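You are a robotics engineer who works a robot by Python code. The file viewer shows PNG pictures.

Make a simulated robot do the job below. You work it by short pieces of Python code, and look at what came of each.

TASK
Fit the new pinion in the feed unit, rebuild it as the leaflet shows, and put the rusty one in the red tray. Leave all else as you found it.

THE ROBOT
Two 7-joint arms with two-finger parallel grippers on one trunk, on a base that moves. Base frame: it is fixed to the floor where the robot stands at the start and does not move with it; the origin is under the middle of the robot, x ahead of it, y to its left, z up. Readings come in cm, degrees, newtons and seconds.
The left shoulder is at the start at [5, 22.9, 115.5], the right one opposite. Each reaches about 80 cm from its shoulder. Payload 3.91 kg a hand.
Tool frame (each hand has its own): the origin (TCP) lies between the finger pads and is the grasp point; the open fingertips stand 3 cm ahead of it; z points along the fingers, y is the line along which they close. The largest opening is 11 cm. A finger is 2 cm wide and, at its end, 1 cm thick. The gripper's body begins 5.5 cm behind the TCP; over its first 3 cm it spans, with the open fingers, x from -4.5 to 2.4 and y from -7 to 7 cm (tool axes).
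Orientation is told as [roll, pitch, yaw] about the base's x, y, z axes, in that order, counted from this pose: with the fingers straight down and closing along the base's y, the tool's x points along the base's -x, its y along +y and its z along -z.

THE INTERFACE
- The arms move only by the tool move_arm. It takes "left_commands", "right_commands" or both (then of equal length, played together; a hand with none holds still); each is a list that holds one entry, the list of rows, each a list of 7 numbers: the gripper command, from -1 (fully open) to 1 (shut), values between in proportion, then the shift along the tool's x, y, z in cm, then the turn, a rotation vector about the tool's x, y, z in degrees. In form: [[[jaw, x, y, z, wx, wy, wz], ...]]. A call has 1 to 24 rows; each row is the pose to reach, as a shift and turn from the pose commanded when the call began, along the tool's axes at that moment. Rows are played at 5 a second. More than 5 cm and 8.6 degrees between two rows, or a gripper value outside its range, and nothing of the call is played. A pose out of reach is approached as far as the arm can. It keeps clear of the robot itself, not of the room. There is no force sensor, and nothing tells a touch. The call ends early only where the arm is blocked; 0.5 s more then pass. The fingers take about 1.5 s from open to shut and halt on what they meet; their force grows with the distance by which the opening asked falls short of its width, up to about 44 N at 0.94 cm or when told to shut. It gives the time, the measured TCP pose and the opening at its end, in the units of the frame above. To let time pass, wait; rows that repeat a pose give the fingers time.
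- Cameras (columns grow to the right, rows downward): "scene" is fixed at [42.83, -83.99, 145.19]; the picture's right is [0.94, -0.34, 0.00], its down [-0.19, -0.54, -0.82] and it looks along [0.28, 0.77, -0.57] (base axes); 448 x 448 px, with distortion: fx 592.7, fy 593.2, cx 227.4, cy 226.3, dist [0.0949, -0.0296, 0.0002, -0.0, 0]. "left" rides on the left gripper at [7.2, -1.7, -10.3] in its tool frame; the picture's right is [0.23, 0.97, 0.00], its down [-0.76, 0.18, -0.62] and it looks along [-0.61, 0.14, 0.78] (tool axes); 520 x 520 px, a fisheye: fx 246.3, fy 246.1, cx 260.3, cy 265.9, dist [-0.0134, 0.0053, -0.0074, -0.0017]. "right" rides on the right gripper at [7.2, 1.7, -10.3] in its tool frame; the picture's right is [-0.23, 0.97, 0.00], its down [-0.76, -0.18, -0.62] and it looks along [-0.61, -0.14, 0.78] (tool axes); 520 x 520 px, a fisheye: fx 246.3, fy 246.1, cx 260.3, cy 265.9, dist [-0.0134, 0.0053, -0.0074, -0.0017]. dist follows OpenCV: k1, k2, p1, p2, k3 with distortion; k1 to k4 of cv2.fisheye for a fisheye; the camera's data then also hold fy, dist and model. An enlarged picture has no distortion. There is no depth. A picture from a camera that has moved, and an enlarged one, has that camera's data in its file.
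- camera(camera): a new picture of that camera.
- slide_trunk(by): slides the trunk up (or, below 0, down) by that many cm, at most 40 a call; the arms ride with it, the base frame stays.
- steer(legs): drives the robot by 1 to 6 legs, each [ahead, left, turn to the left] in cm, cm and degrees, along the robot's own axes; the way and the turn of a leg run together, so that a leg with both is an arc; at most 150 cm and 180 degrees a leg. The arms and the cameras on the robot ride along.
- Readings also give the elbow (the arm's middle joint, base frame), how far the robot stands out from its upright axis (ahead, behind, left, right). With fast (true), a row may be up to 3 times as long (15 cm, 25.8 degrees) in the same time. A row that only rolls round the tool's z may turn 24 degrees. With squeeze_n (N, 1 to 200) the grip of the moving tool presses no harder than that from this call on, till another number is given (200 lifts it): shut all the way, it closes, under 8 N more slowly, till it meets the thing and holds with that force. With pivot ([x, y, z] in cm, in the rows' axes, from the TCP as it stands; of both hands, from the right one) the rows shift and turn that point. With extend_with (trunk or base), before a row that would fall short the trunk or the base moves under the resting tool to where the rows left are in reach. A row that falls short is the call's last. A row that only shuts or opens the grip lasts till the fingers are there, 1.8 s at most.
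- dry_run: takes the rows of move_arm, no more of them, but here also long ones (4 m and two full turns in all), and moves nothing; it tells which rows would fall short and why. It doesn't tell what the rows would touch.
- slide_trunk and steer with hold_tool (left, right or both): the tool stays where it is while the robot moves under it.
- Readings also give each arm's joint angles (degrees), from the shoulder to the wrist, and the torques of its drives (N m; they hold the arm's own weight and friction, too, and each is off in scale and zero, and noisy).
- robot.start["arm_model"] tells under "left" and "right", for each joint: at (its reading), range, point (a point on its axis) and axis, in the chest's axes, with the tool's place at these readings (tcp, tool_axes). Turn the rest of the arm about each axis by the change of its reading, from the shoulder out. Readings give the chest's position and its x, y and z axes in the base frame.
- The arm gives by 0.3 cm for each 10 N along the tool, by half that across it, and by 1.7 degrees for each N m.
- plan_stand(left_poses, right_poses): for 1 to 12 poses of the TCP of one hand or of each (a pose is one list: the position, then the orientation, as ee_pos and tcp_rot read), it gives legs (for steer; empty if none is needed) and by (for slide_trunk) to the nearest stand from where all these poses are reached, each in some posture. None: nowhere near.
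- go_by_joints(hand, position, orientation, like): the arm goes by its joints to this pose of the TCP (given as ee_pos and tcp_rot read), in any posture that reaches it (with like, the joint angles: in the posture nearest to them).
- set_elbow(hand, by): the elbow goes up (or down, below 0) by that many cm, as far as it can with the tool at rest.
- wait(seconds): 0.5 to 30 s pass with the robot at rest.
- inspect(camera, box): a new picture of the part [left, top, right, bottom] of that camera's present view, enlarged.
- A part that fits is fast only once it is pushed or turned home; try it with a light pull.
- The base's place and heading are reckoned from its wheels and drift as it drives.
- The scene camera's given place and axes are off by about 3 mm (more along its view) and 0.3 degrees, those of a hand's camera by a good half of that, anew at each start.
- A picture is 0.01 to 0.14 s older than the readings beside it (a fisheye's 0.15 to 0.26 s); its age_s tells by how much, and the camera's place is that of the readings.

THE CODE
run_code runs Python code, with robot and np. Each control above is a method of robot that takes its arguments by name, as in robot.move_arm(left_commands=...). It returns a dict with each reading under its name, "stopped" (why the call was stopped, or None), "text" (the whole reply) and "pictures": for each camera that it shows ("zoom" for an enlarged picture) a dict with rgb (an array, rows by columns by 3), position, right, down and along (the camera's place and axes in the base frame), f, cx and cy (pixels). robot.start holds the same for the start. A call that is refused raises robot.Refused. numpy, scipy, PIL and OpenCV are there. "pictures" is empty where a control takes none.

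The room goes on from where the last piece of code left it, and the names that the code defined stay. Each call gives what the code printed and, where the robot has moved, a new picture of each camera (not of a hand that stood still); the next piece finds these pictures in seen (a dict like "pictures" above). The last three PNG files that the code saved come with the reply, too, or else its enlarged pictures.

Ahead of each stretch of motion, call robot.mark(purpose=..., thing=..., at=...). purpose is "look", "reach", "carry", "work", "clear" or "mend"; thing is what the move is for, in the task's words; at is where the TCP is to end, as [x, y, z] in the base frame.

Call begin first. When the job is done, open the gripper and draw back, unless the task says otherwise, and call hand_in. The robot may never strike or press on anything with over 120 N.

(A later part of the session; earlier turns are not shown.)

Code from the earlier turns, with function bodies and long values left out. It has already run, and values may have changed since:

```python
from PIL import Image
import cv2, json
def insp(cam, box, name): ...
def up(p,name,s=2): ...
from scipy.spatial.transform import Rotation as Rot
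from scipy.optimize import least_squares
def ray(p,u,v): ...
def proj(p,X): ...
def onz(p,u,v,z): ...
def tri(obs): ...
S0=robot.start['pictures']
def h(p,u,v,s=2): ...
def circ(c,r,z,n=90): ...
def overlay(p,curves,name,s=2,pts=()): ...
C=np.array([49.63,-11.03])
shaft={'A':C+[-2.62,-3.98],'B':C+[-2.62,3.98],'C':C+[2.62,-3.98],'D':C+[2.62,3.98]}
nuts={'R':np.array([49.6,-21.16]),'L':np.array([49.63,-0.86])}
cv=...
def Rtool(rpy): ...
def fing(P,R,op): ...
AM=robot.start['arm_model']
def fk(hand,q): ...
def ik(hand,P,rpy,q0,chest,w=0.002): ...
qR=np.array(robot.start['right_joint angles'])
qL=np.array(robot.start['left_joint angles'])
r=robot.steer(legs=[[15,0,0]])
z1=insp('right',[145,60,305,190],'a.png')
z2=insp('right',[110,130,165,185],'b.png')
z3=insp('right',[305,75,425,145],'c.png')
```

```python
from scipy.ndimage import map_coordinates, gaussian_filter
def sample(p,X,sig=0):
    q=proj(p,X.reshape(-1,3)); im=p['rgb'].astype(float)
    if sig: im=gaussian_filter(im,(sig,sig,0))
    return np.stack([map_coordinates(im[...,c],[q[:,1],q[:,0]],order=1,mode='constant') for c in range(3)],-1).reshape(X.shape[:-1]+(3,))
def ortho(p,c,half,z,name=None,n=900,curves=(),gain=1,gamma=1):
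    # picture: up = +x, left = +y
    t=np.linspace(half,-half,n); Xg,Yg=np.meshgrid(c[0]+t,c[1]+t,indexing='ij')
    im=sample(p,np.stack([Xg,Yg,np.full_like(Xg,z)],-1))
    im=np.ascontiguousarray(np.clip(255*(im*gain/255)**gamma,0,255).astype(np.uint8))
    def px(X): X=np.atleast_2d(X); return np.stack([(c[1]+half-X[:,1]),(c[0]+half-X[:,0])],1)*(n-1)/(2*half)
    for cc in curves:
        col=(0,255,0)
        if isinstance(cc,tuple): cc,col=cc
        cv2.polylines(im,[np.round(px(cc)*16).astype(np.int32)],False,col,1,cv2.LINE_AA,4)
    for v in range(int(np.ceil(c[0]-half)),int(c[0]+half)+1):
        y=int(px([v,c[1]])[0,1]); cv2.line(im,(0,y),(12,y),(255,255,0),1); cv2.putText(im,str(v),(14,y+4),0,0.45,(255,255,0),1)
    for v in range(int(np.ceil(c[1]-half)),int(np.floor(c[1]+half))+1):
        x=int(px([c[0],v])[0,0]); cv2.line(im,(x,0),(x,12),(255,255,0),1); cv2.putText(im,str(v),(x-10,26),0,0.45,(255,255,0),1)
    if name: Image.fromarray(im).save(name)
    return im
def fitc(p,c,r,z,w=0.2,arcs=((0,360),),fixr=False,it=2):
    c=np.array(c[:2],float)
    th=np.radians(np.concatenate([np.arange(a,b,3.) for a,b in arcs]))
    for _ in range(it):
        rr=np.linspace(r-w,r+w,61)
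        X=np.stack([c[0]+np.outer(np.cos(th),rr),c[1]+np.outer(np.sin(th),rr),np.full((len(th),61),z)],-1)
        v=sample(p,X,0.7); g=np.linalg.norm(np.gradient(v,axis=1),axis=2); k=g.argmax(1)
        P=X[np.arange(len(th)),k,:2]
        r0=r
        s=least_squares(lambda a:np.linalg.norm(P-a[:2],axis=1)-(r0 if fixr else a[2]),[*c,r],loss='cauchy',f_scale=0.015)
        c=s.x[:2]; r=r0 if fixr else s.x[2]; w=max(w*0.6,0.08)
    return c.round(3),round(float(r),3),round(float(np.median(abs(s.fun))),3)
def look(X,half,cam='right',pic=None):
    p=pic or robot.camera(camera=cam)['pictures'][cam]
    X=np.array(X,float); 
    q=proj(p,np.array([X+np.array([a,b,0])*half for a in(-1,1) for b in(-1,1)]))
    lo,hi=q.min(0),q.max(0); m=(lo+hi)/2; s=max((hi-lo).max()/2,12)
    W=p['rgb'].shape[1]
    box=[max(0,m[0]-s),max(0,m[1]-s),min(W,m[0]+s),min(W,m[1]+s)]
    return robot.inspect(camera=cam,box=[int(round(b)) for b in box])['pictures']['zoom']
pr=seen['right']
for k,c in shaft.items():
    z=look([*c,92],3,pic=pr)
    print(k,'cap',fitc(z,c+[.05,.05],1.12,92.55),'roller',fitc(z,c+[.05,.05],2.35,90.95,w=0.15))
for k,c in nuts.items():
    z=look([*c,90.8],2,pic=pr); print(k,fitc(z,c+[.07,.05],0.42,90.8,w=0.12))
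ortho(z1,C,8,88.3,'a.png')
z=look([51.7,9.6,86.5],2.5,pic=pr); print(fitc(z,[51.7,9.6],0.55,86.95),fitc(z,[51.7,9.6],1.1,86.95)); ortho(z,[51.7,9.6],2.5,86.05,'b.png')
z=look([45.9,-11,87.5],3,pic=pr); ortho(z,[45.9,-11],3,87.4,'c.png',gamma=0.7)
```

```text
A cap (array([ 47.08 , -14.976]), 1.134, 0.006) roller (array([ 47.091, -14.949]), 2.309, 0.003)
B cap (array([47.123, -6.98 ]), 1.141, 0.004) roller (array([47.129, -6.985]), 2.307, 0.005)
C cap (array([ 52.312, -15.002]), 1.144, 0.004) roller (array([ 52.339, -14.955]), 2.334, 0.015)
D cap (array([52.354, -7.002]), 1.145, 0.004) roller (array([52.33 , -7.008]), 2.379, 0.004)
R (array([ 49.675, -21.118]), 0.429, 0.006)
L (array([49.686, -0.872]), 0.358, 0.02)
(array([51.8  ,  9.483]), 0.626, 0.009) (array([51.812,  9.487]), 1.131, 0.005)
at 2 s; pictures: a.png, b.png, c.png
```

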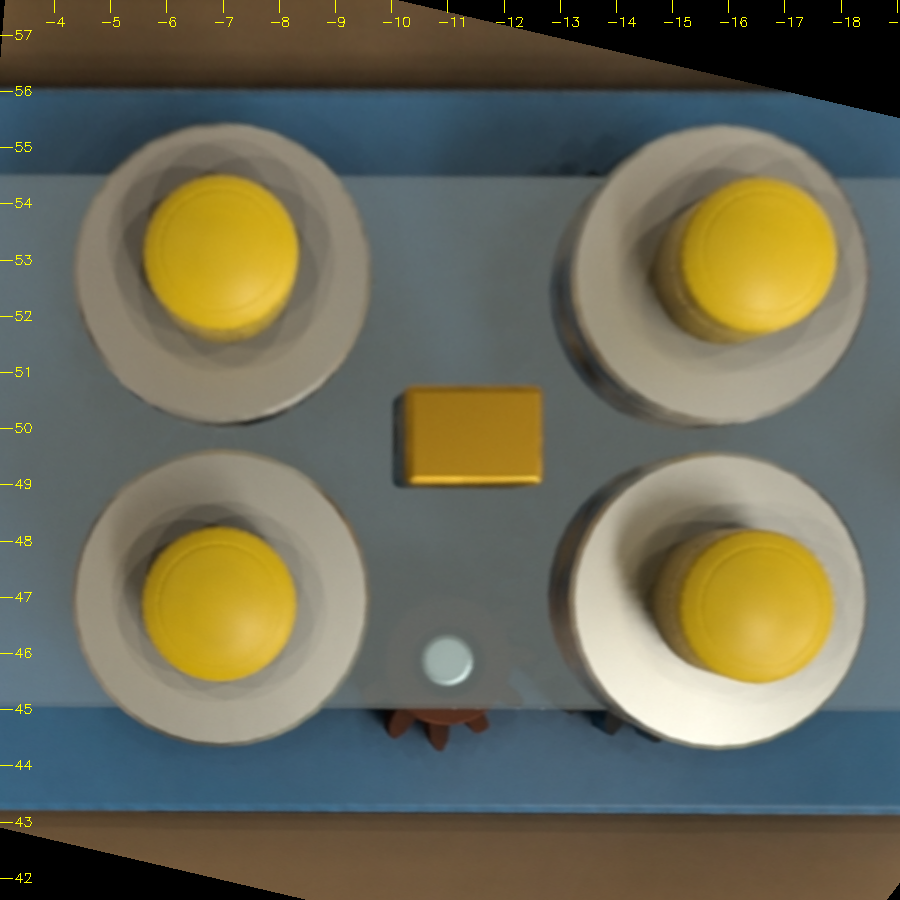

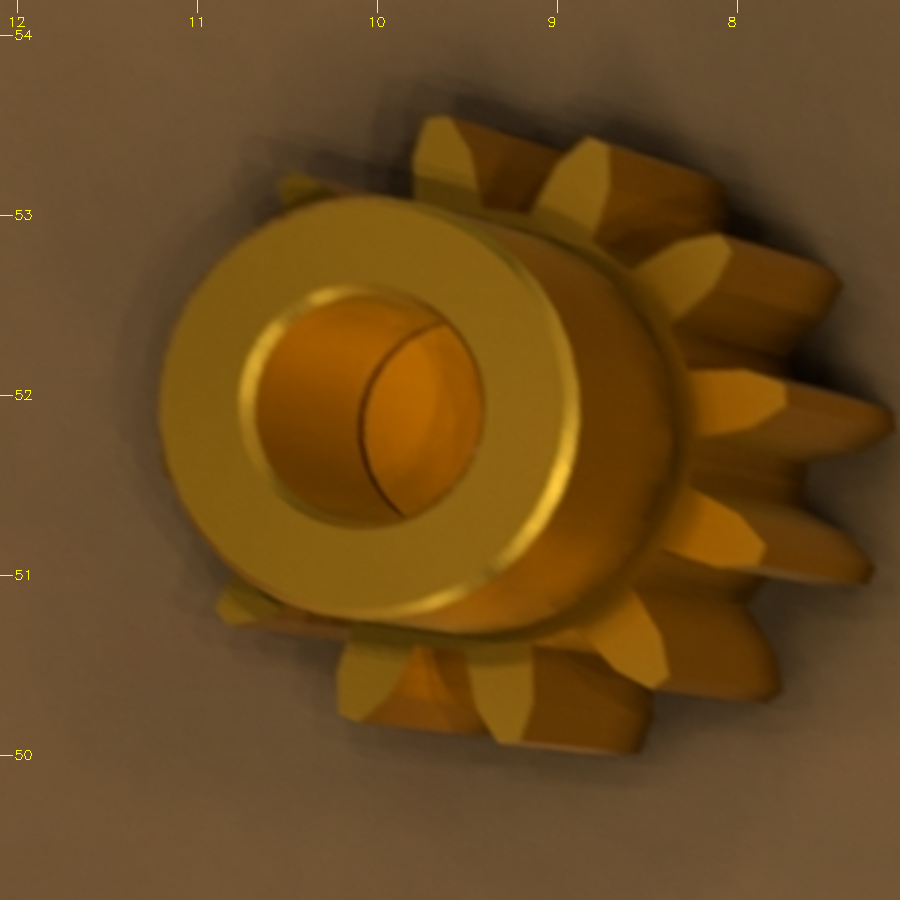

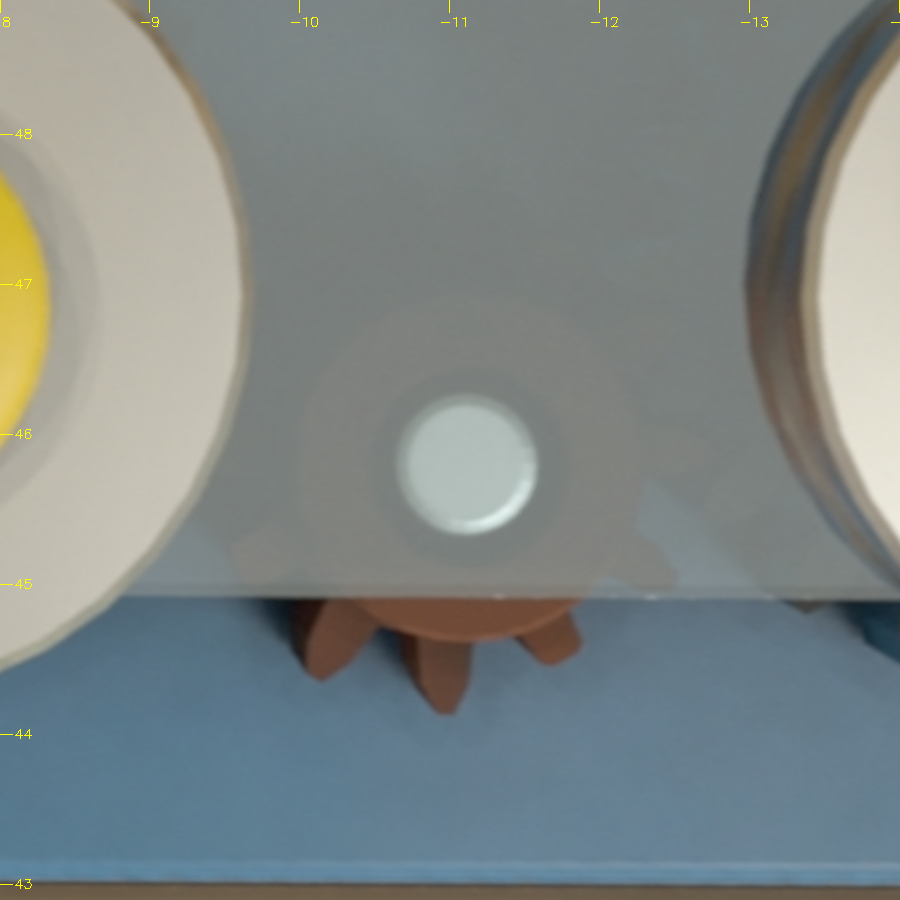

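```python
shaft={'A':np.array([47.09,-14.98]),'B':np.array([47.12,-6.98]),'C':np.array([52.32,-15.0]),'D':np.array([52.35,-7.0])}
nuts={'R':np.array([49.68,-21.13]),'L':np.array([49.72,-0.86])}
C=np.array([49.72,-10.99])
cmd=dict(P=np.array([55.45,-9.02,103.68]),yaw=0.0,op=11.0)
LOG=[]
def jaw(op): return float(np.clip(1-2*op/11,-1,1))
def camtcp(p,yaw): return np.array(p['position'])-Rtool([0,0,yaw])@np.array([7.2,1.7,-10.3])
def send(poses,show=True,**kw):
    # poses: (x,y,z,yaw,opening) in the base frame, fingers down
    global last
    for i in range(0,len(poses),24):
        ch=poses[i:i+24]; R=Rtool([0,0,cmd['yaw']]); rows=[]
        for x,y,z,yw,op in ch:
            d=R.T@(np.array([x,y,z])-cmd['P'])
            rv=Rot.from_matrix(R.T@Rtool([0,0,yw])).as_rotvec(degrees=True)
            rows.append([jaw(op),*map(float,d),*map(float,rv)])
        last=robot.move_arm(right_commands=[rows],**kw)
        x,y,z,yw,op=ch[-1]; cmd.update(P=np.array([x,y,z],float),yaw=float(yw),op=float(op))
        e=np.array(last['right_ee_pos'])-cmd['P']; ec=camtcp(last['pictures']['right'],yw)-cmd['P']
        LOG.append((cmd['P'].copy(),yw,op,e,ec,last['right_tcp_rot'],last['right_opening'],last['right_joint torques'],last['right_joint angles']))
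        if show: print('t',last['clock'],'cmd',cmd['P'].round(2),round(yw,1),'err',e.round(2),'camerr',ec.round(2),'rot',last['right_tcp_rot'],'open',last['right_opening'],'tq',last['right_joint torques'],'q7',last['right_joint angles'][6])
        if last['stopped']:
            print(last['text']); raise RuntimeError('stopped: '+str(last['stopped']))
    return last
def plan(wps,acc=45.,vmax=20.):
    # wps: dicts with p, and optionally yaw, op, r (corner radius), v (speed limit on the leg leading to it)
    pts=[np.r_[cmd['P'],cmd['yaw'],cmd['op']]]; rs=[0]; vs=[vmax]
    for w in wps:
        pts.append(np.r_[w['p'],w.get('yaw',pts[-1][3]),w.get('op',pts[-1][4])]); rs.append(w.get('r',0)); vs.append(w.get('v',vmax))
    D=[pts[0]]; V=[vs[1]]
    def line(a,b,v):
        n=max(2,int(np.linalg.norm((b-a)[:3])/0.05))
        for t in np.linspace(0,1,n+1)[1:]: D.append(a+(b-a)*t); V.append(v)
    cur=pts[0]
    for i in range(1,len(pts)):
        if i<len(pts)-1 and rs[i]>0:
            a,b,c=pts[i-1],pts[i],pts[i+1]
            l1=np.linalg.norm((b-a)[:3]); l2=np.linalg.norm((c-b)[:3])
            rr=rs[i] if np.ndim(rs[i]) else (rs[i],rs[i])
            r1=min(rr[0],np.linalg.norm((b-cur)[:3])); r2=min(rr[1],l2*0.5 if (i+1<len(pts)-1 and np.any(rs[i+1])) else l2)
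            s=b+(a-b)*r1/l1; e=b+(c-b)*r2/l2
            if np.linalg.norm((s-cur)[:3])>1e-6: line(cur,s,vs[i])
            for t in np.linspace(0,1,41)[1:]:
                D.append((1-t)**2*s+2*t*(1-t)*b+t*t*e); V.append(min(vs[i]*(1-t)+vs[i+1]*t,13))
            cur=e
        else:
            if np.linalg.norm((pts[i]-cur)[:3])>1e-6: line(cur,pts[i],vs[i])
            cur=pts[i]
    D=np.array(D); V=np.array(V,float); ds=np.maximum(np.linalg.norm(np.diff(D[:,:3],axis=0),axis=1),1e-6)
    V[1:]=np.minimum(V[1:],38*ds/np.maximum(abs(np.diff(D[:,3])),1e-9))
    V[0]=V[-1]=0.5
    for i in range(1,len(V)): V[i]=min(V[i],np.sqrt(V[i-1]**2+2*acc*ds[i-1]))
    for i in range(len(V)-2,-1,-1): V[i]=min(V[i],np.sqrt(V[i+1]**2+2*acc*ds[i]))
    T=np.r_[0,np.cumsum(ds/((V[1:]+V[:-1])/2))]; n=max(1,int(np.ceil(T[-1]/0.2)))
    ts=np.linspace(0,T[-1],n+1)[1:]
    return [tuple(float(np.interp(t,T,D[:,k])) for k in range(5)) for t in ts]
def W(x,y,z,**k): return dict(p=np.array([x,y,z],float),**k)
def grip(op,**kw): return send([(*cmd['P'],cmd['yaw'],op)],**kw)
ZCAP=94.3
d=shaft['D']
robot.mark(purpose="reach",thing="yellow cap (far left)",at=[*d,ZCAP])
ps=plan([W(*d,97.5,op=3.8,r=1.5,v=10),W(*d,ZCAP,v=6)])
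print(np.round(ps,2))
send(ps)
z=look([*d,92],2.5,pic=last['pictures']['right'])
overlay(z,fing(cmd['P'],Rtool([0,0,0]),last['right_opening'])+[circ(d,1.14,92.55),circ(d,2.35,90.95)],'a.png')
```

```text
[[ 55.03  -8.75 102.84   0.    10.02]
 [ 54.18  -8.19 101.15   0.     8.05]
 [ 53.33  -7.64  99.45   0.     6.07]
 [ 52.6   -7.16  97.78   0.     4.38]
 [ 52.36  -7.01  96.35   0.     3.82]
 [ 52.35  -7.    95.15   0.     3.8 ]
 [ 52.35  -7.    94.3    0.     3.8 ]]
Traceback (most recent call last):
  File "code14", line 65, in <module>
    send(ps)
    ~~~~^^^^
  File "code14", line 20, in send
    e=np.array(last['right_ee_pos'])-cmd['P']; ec=camtcp(last['pictures']['right'],yw)-cmd['P']
                                                         ~~~~~~~~~~~~~~~~^^^^^^^^^
KeyError: 'right'
at 3 s; pictures: scene, right
```

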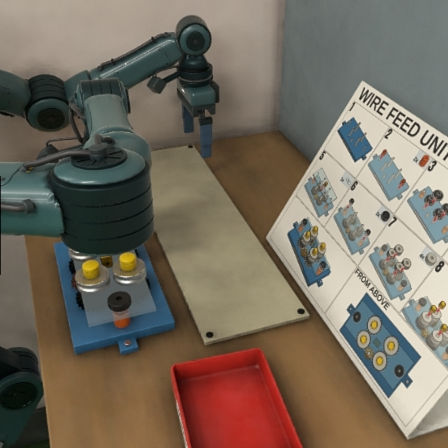

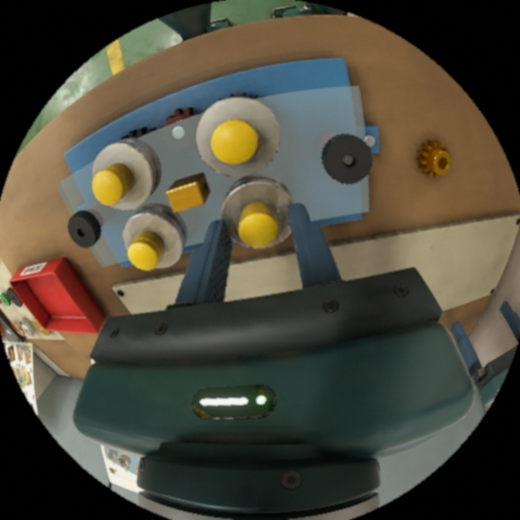

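```python
print(last['text'])
def send(poses,show=True,pic=True,**kw):
    global last,pr
    for i in range(0,len(poses),24):
        ch=poses[i:i+24]; R=Rtool([0,0,cmd['yaw']]); rows=[]
        for x,y,z,yw,op in ch:
            d=R.T@(np.array([x,y,z])-cmd['P'])
            rv=Rot.from_matrix(R.T@Rtool([0,0,yw])).as_rotvec(degrees=True)
            rows.append([jaw(op),*map(float,d),*map(float,rv)])
        last=robot.move_arm(right_commands=[rows],**kw)
        x,y,z,yw,op=ch[-1]; cmd.update(P=np.array([x,y,z],float),yaw=float(yw),op=float(op))
        if last['stopped']:
            print(last['text']); raise RuntimeError('stopped: '+str(last['stopped']))
    e=np.array(last['right_ee_pos'])-cmd['P']; ec=np.zeros(3)*np.nan
    if pic:
        pr=robot.camera(camera='right')['pictures']['right']; ec=camtcp(pr,yw)-cmd['P']
    LOG.append((cmd['P'].copy(),yw,op,e,ec,last['right_tcp_rot'],last['right_opening'],last['right_joint torques'],last['right_joint angles']))
    if show: print('t',last['clock'],'cmd',cmd['P'].round(2),round(yw,1),'err',e.round(2),'camerr',ec.round(2),'rot',last['right_tcp_rot'],'open',last['right_opening'],'tq',last['right_joint torques'],'q7',last['right_joint angles'][6])
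    return last
pr=seen['right']; d=shaft['D']
print(cmd,camtcp(pr,0)-cmd['P'])
z=look([*d,92],2.5,pic=pr)
overlay(z,fing(camtcp(pr,0),Rtool([0,0,0]),last['right_opening'])+[circ(d,1.14,92.55),circ(d,2.35,90.95)],'a.png')
print(fitc(z,d,1.14,92.55,arcs=((-90,90),)))
for k,c in shaft.items():
    z=look([*c,92],3,pic=pr)
    print(k,'cap',fitc(z,c,1.14,92.55,w=0.12),'roller',fitc(z,c,2.33,90.95,w=0.12))
```

```text
clock: 3.4
left_ee_pos: [74.38, 23.01, 92.37]
left_tcp_rot: [0.0, 0.0, 0.0]
left_opening: 11.01
left_joint angles: [57.0, 8.8, -15.6, 60.9, 19.8, -115.1, 10.1]
left_joint torques: [16.23, 1.16, 0.41, 4.57, -0.1, -0.06, -0.05]
left_elbow: [46.84, 27.13, 100.35]
right_ee_pos: [52.62, -7.1, 94.34]
right_tcp_rot: [-0.1, 0.0, -0.1]
right_opening: 3.85
right_joint angles: [91.9, 29.8, -96.2, 114.7, -90.7, 84.6, -95.1]
right_joint torques: [17.96, -0.37, 7.98, 1.01, -0.23, 0.17, -0.03]
right_elbow: [47.81, -36.75, 116.25]
right joints allow a turn about the tool's z of: [260.0, -70.0]
trunk travel left (down, up): [-37.5, 12.8]
robot x, y, heading: [14.83, 0.01, -0.0]
stands out: [64.0, 29.5, 32.9, 42.4]
chest position: [14.89, 0.13, 115.43]
chest axes: [[1.0, -0.0004, 0.0], [0.0004, 1.0, 0.0], [0.0, 0.0, 1.0]]
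{'P': array([52.35, -7.  , 94.3 ]), 'yaw': 0.0, 'op': 3.8} [ 0.17  0.04 -0.04]
(array([52.271, -6.977]), 1.09, 0.022)
A cap (array([ 46.991, -14.86 ]), 1.124, 0.008) roller (array([ 46.987, -14.817]), 2.273, 0.009)
B cap (array([47.021, -6.978]), 1.125, 0.004) roller (array([47.018, -6.935]), 2.307, 0.012)
C cap (array([ 52.152, -14.876]), 1.132, 0.006) roller (array([ 52.144, -14.844]), 2.283, 0.009)
D cap (array([52.172, -6.996]), 1.128, 0.009) roller (array([52.32 , -6.964]), 2.424, 0.024)
at 3 s; pictures: a.png
```

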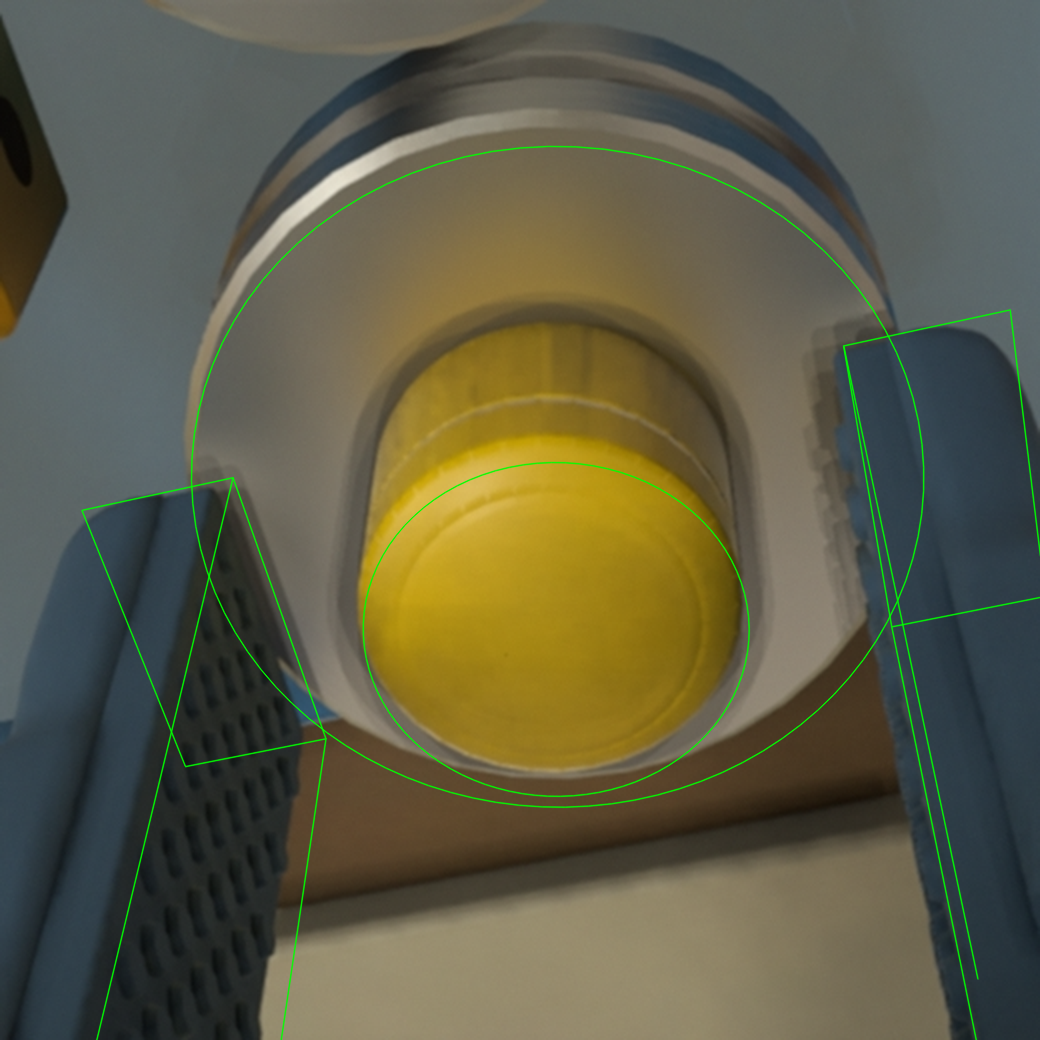

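```python
VIEWS={'v0':S0['right']}
robot.mark(purpose="work",thing="pull off yellow cap (far left)",at=[*d,ZCAP+0.8])
grip(0)
send([(*d,ZCAP+0.4,0,0),(*d,ZCAP+0.8,0,0)])
z=look([*d,92],2.5,pic=pr); up(z,'a.png')
```

```text
t 4.2 cmd [52.35 -7.   94.3 ] 0.0 err [ 0.18  0.12 -0.04] camerr [ 0.15  0.09 -0.03] rot [-0.1, 0.0, 0.0] open 2.15 tq [17.5, 0.83, 7.66, 0.45, -0.16, 0.42, -0.04] q7 -95.1
t 5.0 cmd [52.35 -7.   95.1 ] 0 err [ 0.22 -0.03  0.06] camerr [ 0.11 -0.02  0.  ] rot [-0.1, 0.0, -0.1] open 2.16 tq [18.44, 0.6, 7.93, 0.51, -0.09, 0.47, -0.06] q7 -95.2
at 5 s; pictures: scene, right, a.png
```

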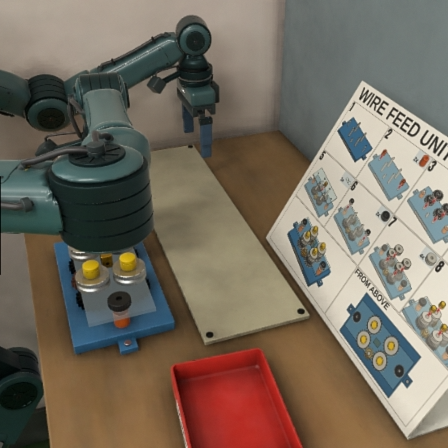

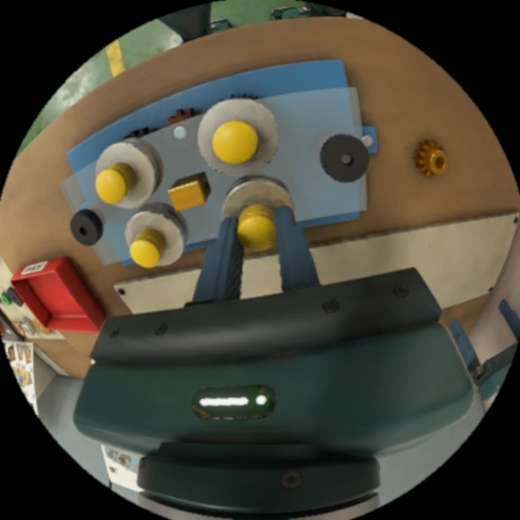

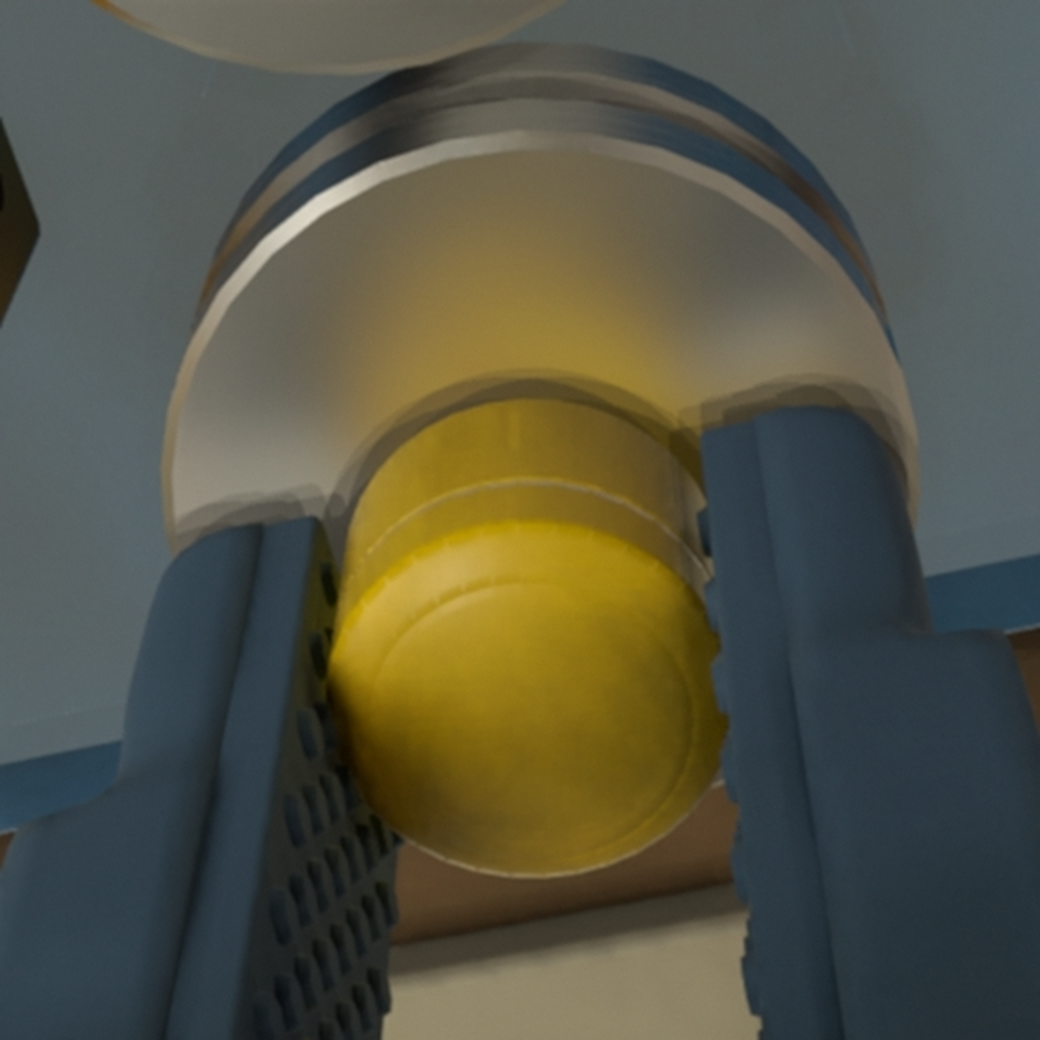

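```python
o,dd=ray(S0['scene'],363,82); print('leaflet top',o+dd*(-7.05-o[1])/dd[1])
spot={'capD':np.array([71.0,-11.6]),'capC':np.array([67.9,-11.6]),'capB':np.array([64.8,-11.6]),'capA':np.array([61.7,-11.6]),
      'rolD':np.array([68.1,-17.7]),'rolC':np.array([68.1,-24.6]),'rolB':np.array([62.9,-17.7]),'rolA':np.array([62.9,-24.6]),
      'nutL':np.array([72.6,-17.7]),'nutR':np.array([72.6,-23.8]),'plate':np.array([65.3,2.7])}
ZCAPM=88.58
def carry_out(to,zc,zd,zup):
    P=cmd['P']
    return plan([W(P[0],P[1],zc,r=(zc-zup,3),v=9),W(*to,zc,r=(6,4)),W(*to,zd+0.8,v=12),W(*to,zd,v=3)])
s=spot['capD']
robot.mark(purpose="carry",thing="yellow cap (far left) to the mat",at=[*s,ZCAPM])
ps=carry_out(s,97.5,ZCAPM,96.2); print(np.round(ps,2))
send(ps)
z=look([*s,86.5],2.5,pic=pr); up(z,'a.png')
zz=insp('scene',[190,225,270,305],'b.png'); overlay(zz,[circ(s,1.13,85.45),circ(s,1.13,86.9)],'b.png')
```

```text
leaflet top [ 92.8874939   -7.05       110.70406359]
Traceback (most recent call last):
  File "code17", line 12, in <module>
    ps=carry_out(s,97.5,ZCAPM,96.2); print(np.round(ps,2))
  File "code17", line 9, in carry_out
    return plan([W(P[0],P[1],zc,r=(zc-zup,3),v=9),W(*to,zc,r=(6,4)),W(*to,zd+0.8,v=12),W(*to,zd,v=3)])
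  File "code14", line 37, in plan
    if i<len(pts)-1 and rs[i]>0:
                        ^^^^^^^
TypeError: '>' not supported between instances of 'tuple' and 'int'
at 5 s; pictures: none, as the robot has not moved
```

```python
def plan(wps,acc=45.,vmax=20.):
    pts=[np.r_[cmd['P'],cmd['yaw'],cmd['op']]]; rs=[(0,0)]; vs=[vmax]
    for w in wps:
        pts.append(np.r_[w['p'],w.get('yaw',pts[-1][3]),w.get('op',pts[-1][4])]); r=w.get('r',0); rs.append(tuple(r) if np.ndim(r) else (r,r)); vs.append(w.get('v',vmax))
    D=[pts[0]]; V=[vs[1]]
    def line(a,b,v):
        n=max(2,int(np.linalg.norm((b-a)[:3])/0.05))
        for t in np.linspace(0,1,n+1)[1:]: D.append(a+(b-a)*t); V.append(v)
    cur=pts[0]
    for i in range(1,len(pts)):
        if i<len(pts)-1 and rs[i][0]>0:
            a,b,c=pts[i-1],pts[i],pts[i+1]
            l1=np.linalg.norm((b-a)[:3]); l2=np.linalg.norm((c-b)[:3])
            r1=min(rs[i][0],np.linalg.norm((b-cur)[:3])); r2=min(rs[i][1],l2*0.5 if (i+1<len(pts)-1 and rs[i+1][0]>0) else l2)
            s=b+(a-b)*r1/l1; e=b+(c-b)*r2/l2
            if np.linalg.norm((s-cur)[:3])>1e-6: line(cur,s,vs[i])
            for t in np.linspace(0,1,41)[1:]:
                D.append((1-t)**2*s+2*t*(1-t)*b+t*t*e); V.append(min(vs[i]*(1-t)+vs[i+1]*t,14))
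            cur=e
        else:
            if np.linalg.norm((pts[i]-cur)[:3])>1e-6: line(cur,pts[i],vs[i])
            cur=pts[i]
    D=np.array(D); V=np.array(V,float); ds=np.maximum(np.linalg.norm(np.diff(D[:,:3],axis=0),axis=1),1e-6)
    V[1:]=np.minimum(V[1:],38*ds/np.maximum(abs(np.diff(D[:,3])),1e-9))
    V[0]=V[-1]=0.5
    for i in range(1,len(V)): V[i]=min(V[i],np.sqrt(V[i-1]**2+2*acc*ds[i-1]))
    for i in range(len(V)-2,-1,-1): V[i]=min(V[i],np.sqrt(V[i+1]**2+2*acc*ds[i]))
    T=np.r_[0,np.cumsum(ds/((V[1:]+V[:-1])/2))]; n=max(1,int(np.ceil(T[-1]/0.2)))
    ts=np.linspace(0,T[-1],n+1)[1:]
    return [tuple(float(np.interp(t,T,D[:,k])) for k in range(5)) for t in ts]
s=spot['capD']
robot.mark(purpose="carry",thing="yellow cap (far left) to the mat",at=[*s,ZCAPM])
ps=carry_out(s,97.7,ZCAPM,96.4); print(np.round(ps,2))
send(ps)
z=look([*s,86.5],2.5,pic=pr); up(z,'a.png')
zz=insp('scene',[190,190,290,290],'b.png'); overlay(zz,[circ(s,1.13,85.45),circ(s,1.13,86.9)],'b.png')
```

```text
[[ 52.35  -7.    96.07   0.     0.  ]
 [ 53.67  -7.33  97.56   0.     0.  ]
 [ 56.48  -8.02  97.7    0.     0.  ]
 [ 60.24  -8.95  97.7    0.     0.  ]
 [ 64.02  -9.88  97.7    0.     0.  ]
 [ 66.88 -10.58  97.6    0.     0.  ]
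 [ 69.42 -11.21  96.78   0.     0.  ]
 [ 70.91 -11.58  94.63   0.     0.  ]
 [ 71.   -11.6   92.24   0.     0.  ]
 [ 71.   -11.6   90.02   0.     0.  ]
 [ 71.   -11.6   89.1    0.     0.  ]
 [ 71.   -11.6   88.58   0.     0.  ]]
t 7.6 cmd [ 71.   -11.6   88.58] 0.0 err [ 0.29 -0.08  0.16] camerr [ 0.11 -0.06  0.23] rot [0.0, 0.0, 0.0] open 2.16 tq [21.02, -0.8, 6.72, -0.15, -0.39, 0.14, -0.05] q7 -133.2
at 8 s; pictures: scene, right, a.png, b.png
```

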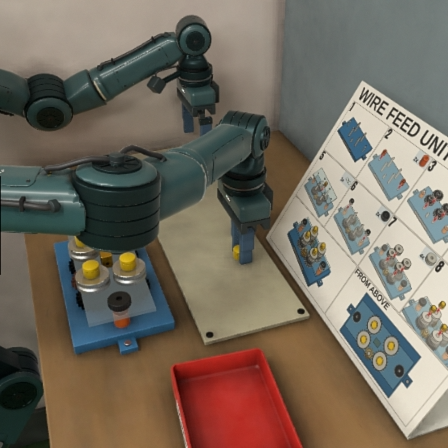

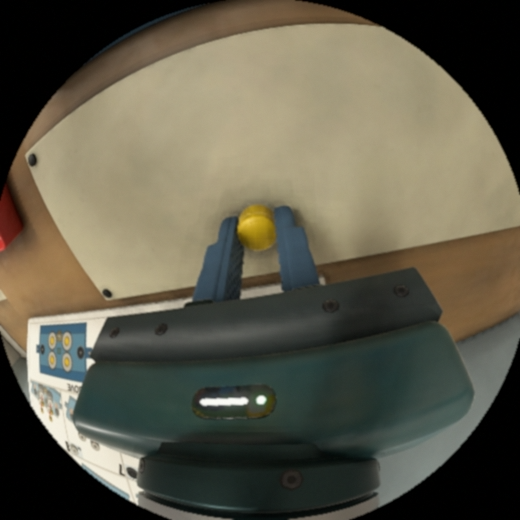

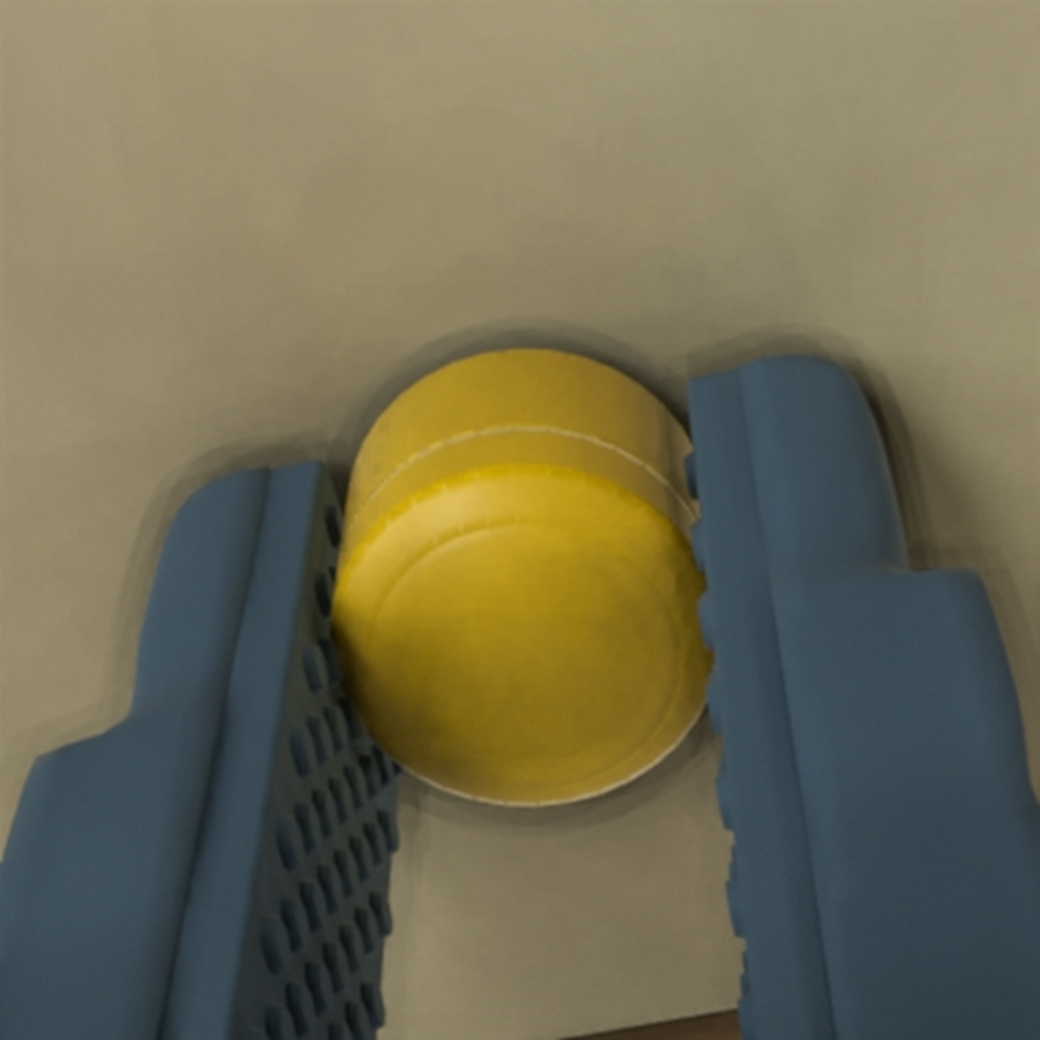

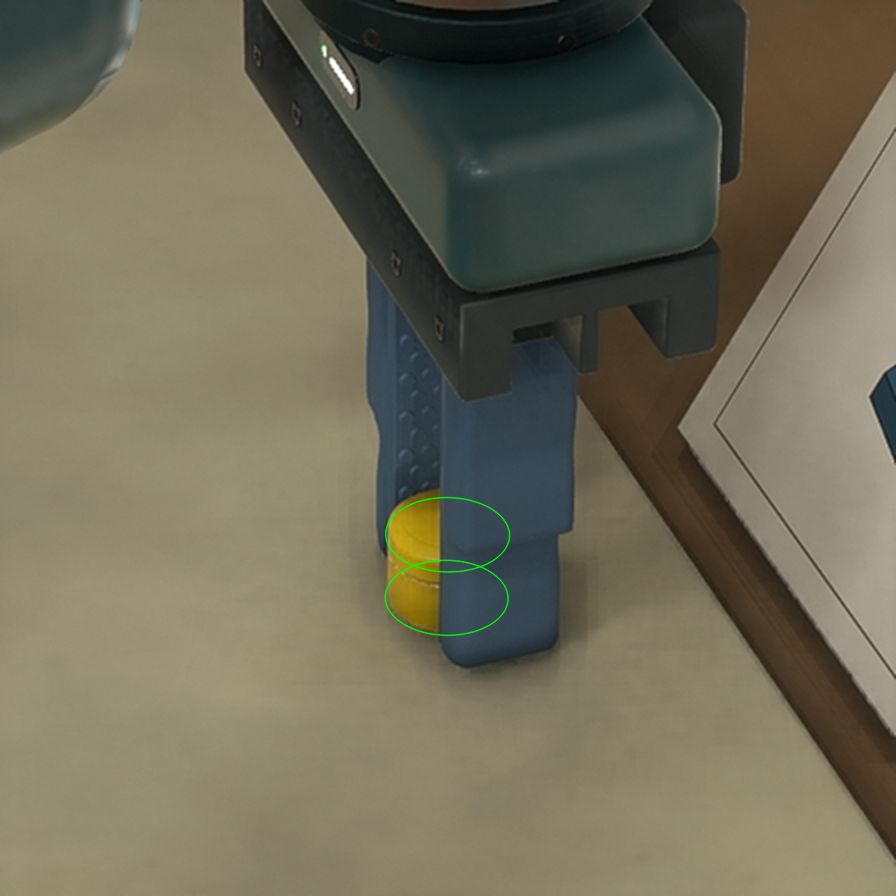

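```python
zz=insp('right',[20,310,170,500],'a.png')
im=Image.fromarray(zz['rgb']).rotate(180).resize((1040,1040),Image.LANCZOS); im.save('a.png')
def go_pick(to,zc,zg,op,zup,yaw=None,vend=6):
    P=cmd['P']; k={} if yaw is None else dict(yaw=yaw)
    return plan([W(P[0],P[1],zc,r=(zc-zup,5),v=15),W(*to,zc,r=(4,1.2),op=op,**k),W(*to,zg,v=vend)])
ZCAPM=88.68
robot.mark(purpose="clear",thing="yellow cap on the mat",at=list(cmd['P']))
grip(3.6)
z=look([*s,86.5],2.5,pic=pr); up(z,'b.png')
c=shaft['C']; 
robot.mark(purpose="reach",thing="yellow cap (far right)",at=[*c,ZCAP])
send(go_pick(c,97.5,ZCAP,3.6,91.5))
z=look([*c,92],2.5,pic=pr)
overlay(z,[circ(c,1.14,92.55),circ(c,2.35,90.95)],'c.png')
```

```text
t 8.2 cmd [ 71.   -11.6   88.58] 0.0 err [0.15 0.06 0.32] camerr [0.2  0.06 0.22] rot [0.1, -0.1, 0.1] open 3.54 tq [20.8, 1.04, 5.33, -0.34, -0.52, 0.52, -0.04] q7 -133.2
t 11.1 cmd [ 52.32 -15.    94.3 ] 0.0 err [-0.01 -0.1   0.13] camerr [ 0.13 -0.12  0.02] rot [0.0, 0.0, 0.0] open 3.56 tq [17.56, -0.32, 8.16, 0.83, -0.13, 0.19, -0.07] q7 -104.4
at 11 s; pictures: scene, right, a.png, b.png, c.png
```

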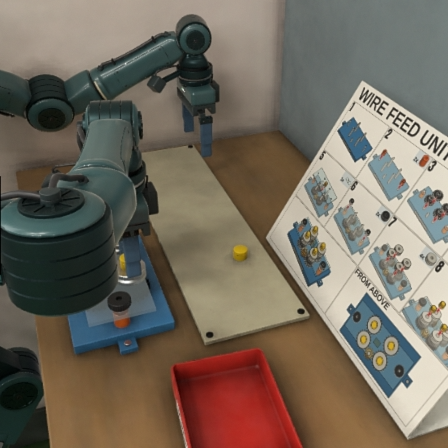

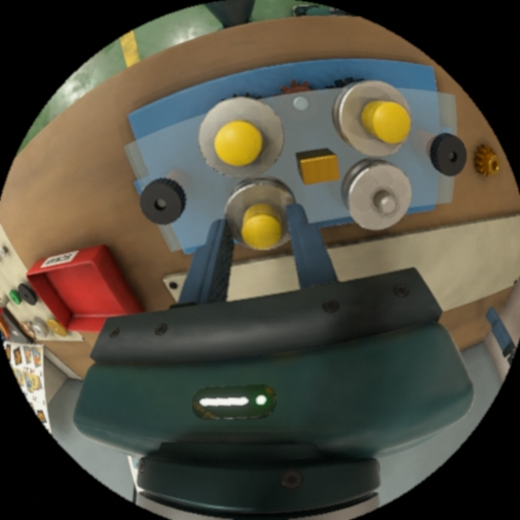

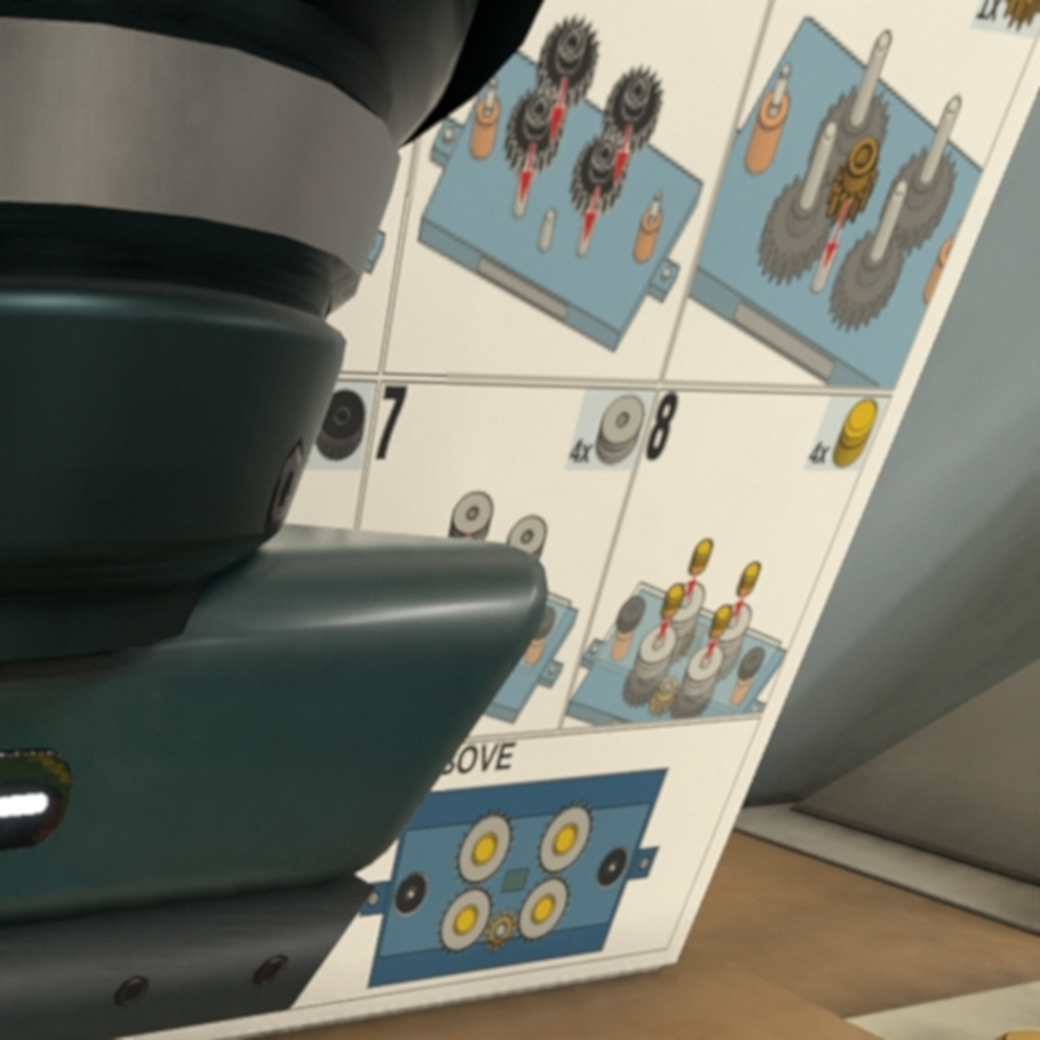

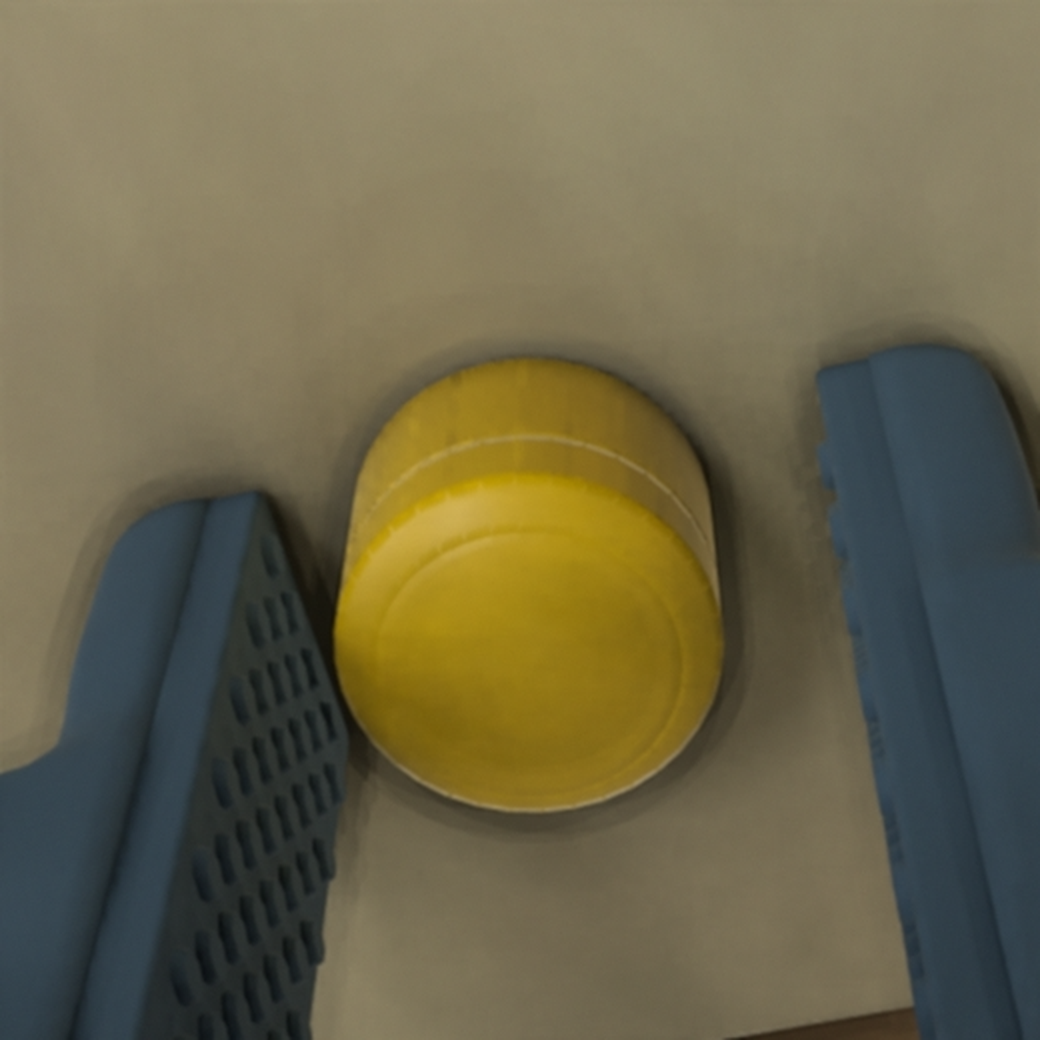

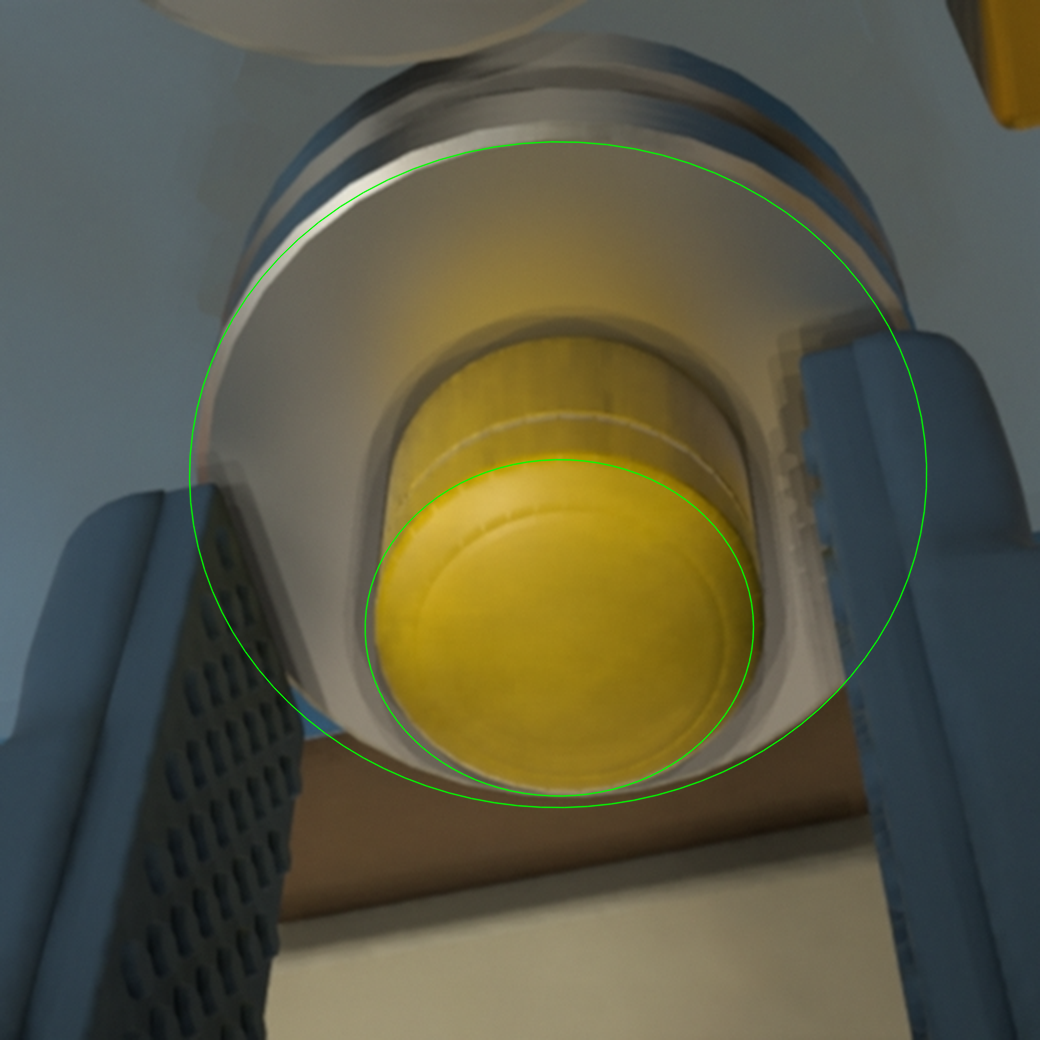

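```python
AX=[np.array([p['right'],p['down'],p['along']]) for p in (S0['right'],z1,pr,z)]
Mb=np.mean(AX,0); U,_,Vt=np.linalg.svd(Mb); Mb=U@Vt
Mt=Mb@Rtool([0,0,0])   # rows: camera axes in tool axes
CAMT=np.array([7.2,1.7,-10.3])
def atpose(p,P=None,yaw=None):
    P=cmd['P'] if P is None else np.array(P,float); yaw=cmd['yaw'] if yaw is None else yaw
    R=Rtool([0,0,yaw]); q=dict(p); q['position']=P+R@CAMT
    q['right'],q['down'],q['along']=(Mt@R.T); return q
def zoomat(X,half):
    return atpose(look(X,half,pic=atpose(pr)))
def handpic(): return atpose(robot.inspect(camera='right',box=[200,165,320,285])['pictures']['zoom'],[0,0,0],0)
HP={}
def capfit(hp): return fitc(hp,[-0.2,0],1.13,-1.8,w=0.25,arcs=((-50,50),(130,230)),fixr=True,it=3)
def survey(items):
    for k,c,r,zz in items:
        q=zoomat([*c,zz],r+0.8); f=fitc(q,c,r,zz,w=0.2,it=3); print('  ',k,f[0]-c,f[1:],f[0])
survey([('capA',shaft['A'],1.14,92.55),('capB',shaft['B'],1.14,92.55),('rolD',shaft['D'],2.32,90.95),('nutR',nuts['R'],0.43,90.8),('nutL',nuts['L'],0.43,90.8)])
q=zoomat([*shaft['D'],91.5],2.6); up(q,'a.png'); shD_view1=q
def take_cap(k):
    c=shaft[k]; s=spot['cap'+k]
    robot.mark(purpose="work",thing="pull off yellow cap",at=[*c,96.2])
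    grip(0); HP['cap'+k+'0']=handpic(); print('in hand',capfit(HP['cap'+k+'0']))
    robot.mark(purpose="carry",thing="yellow cap to the mat",at=[*s,ZCAPM])
    P=cmd['P']
    send(plan([W(P[0],P[1],P[2]+0.8,v=4),W(P[0],P[1],97.7,r=(1.3,3),v=9),W(*s,97.7,r=(6,4)),W(*s,ZCAPM+0.8,v=12),W(*s,ZCAPM,v=3)]))
    HP['cap'+k+'1']=handpic(); print('in hand',capfit(HP['cap'+k+'1']))
ZCAPM=88.78
take_cap('C')
up(HP['capC1'],'b.png')
```

```text
capA [-0.138  0.175] (1.142, 0.002) [ 46.952 -14.805]
   capB [-0.141  0.13 ] (1.144, 0.006) [46.979 -6.85 ]
   rolD [-0.235  0.047] (2.351, 0.007) [52.115 -6.953]
   nutR [-0.175  0.204] (0.428, 0.007) [ 49.505 -20.926]
   nutL [-0.15   0.061] (0.43, 0.003) [49.57  -0.799]
t 11.7 cmd [ 52.32 -15.    94.3 ] 0.0 err [0.16 0.07 0.22] camerr [0.1  0.06 0.33] rot [0.4, -0.1, -0.1] open 2.18 tq [15.93, 1.18, 6.29, 0.02, -0.58, 1.34, -0.04] q7 -104.5
in hand (array([-0.231, -0.074]), 1.13, 0.02)
t 14.3 cmd [ 67.9  -11.6   88.78] 0.0 err [ 0.05 -0.19  0.07] camerr [ 0.04 -0.07  0.12] rot [0.1, 0.0, 0.1] open 2.17 tq [20.64, -0.7, 7.29, 0.38, -0.23, 0.06, -0.09] q7 -126.7
in hand (array([-0.201, -0.063]), 1.13, 0.012)
at 14 s; pictures: scene, right, a.png, b.png
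```

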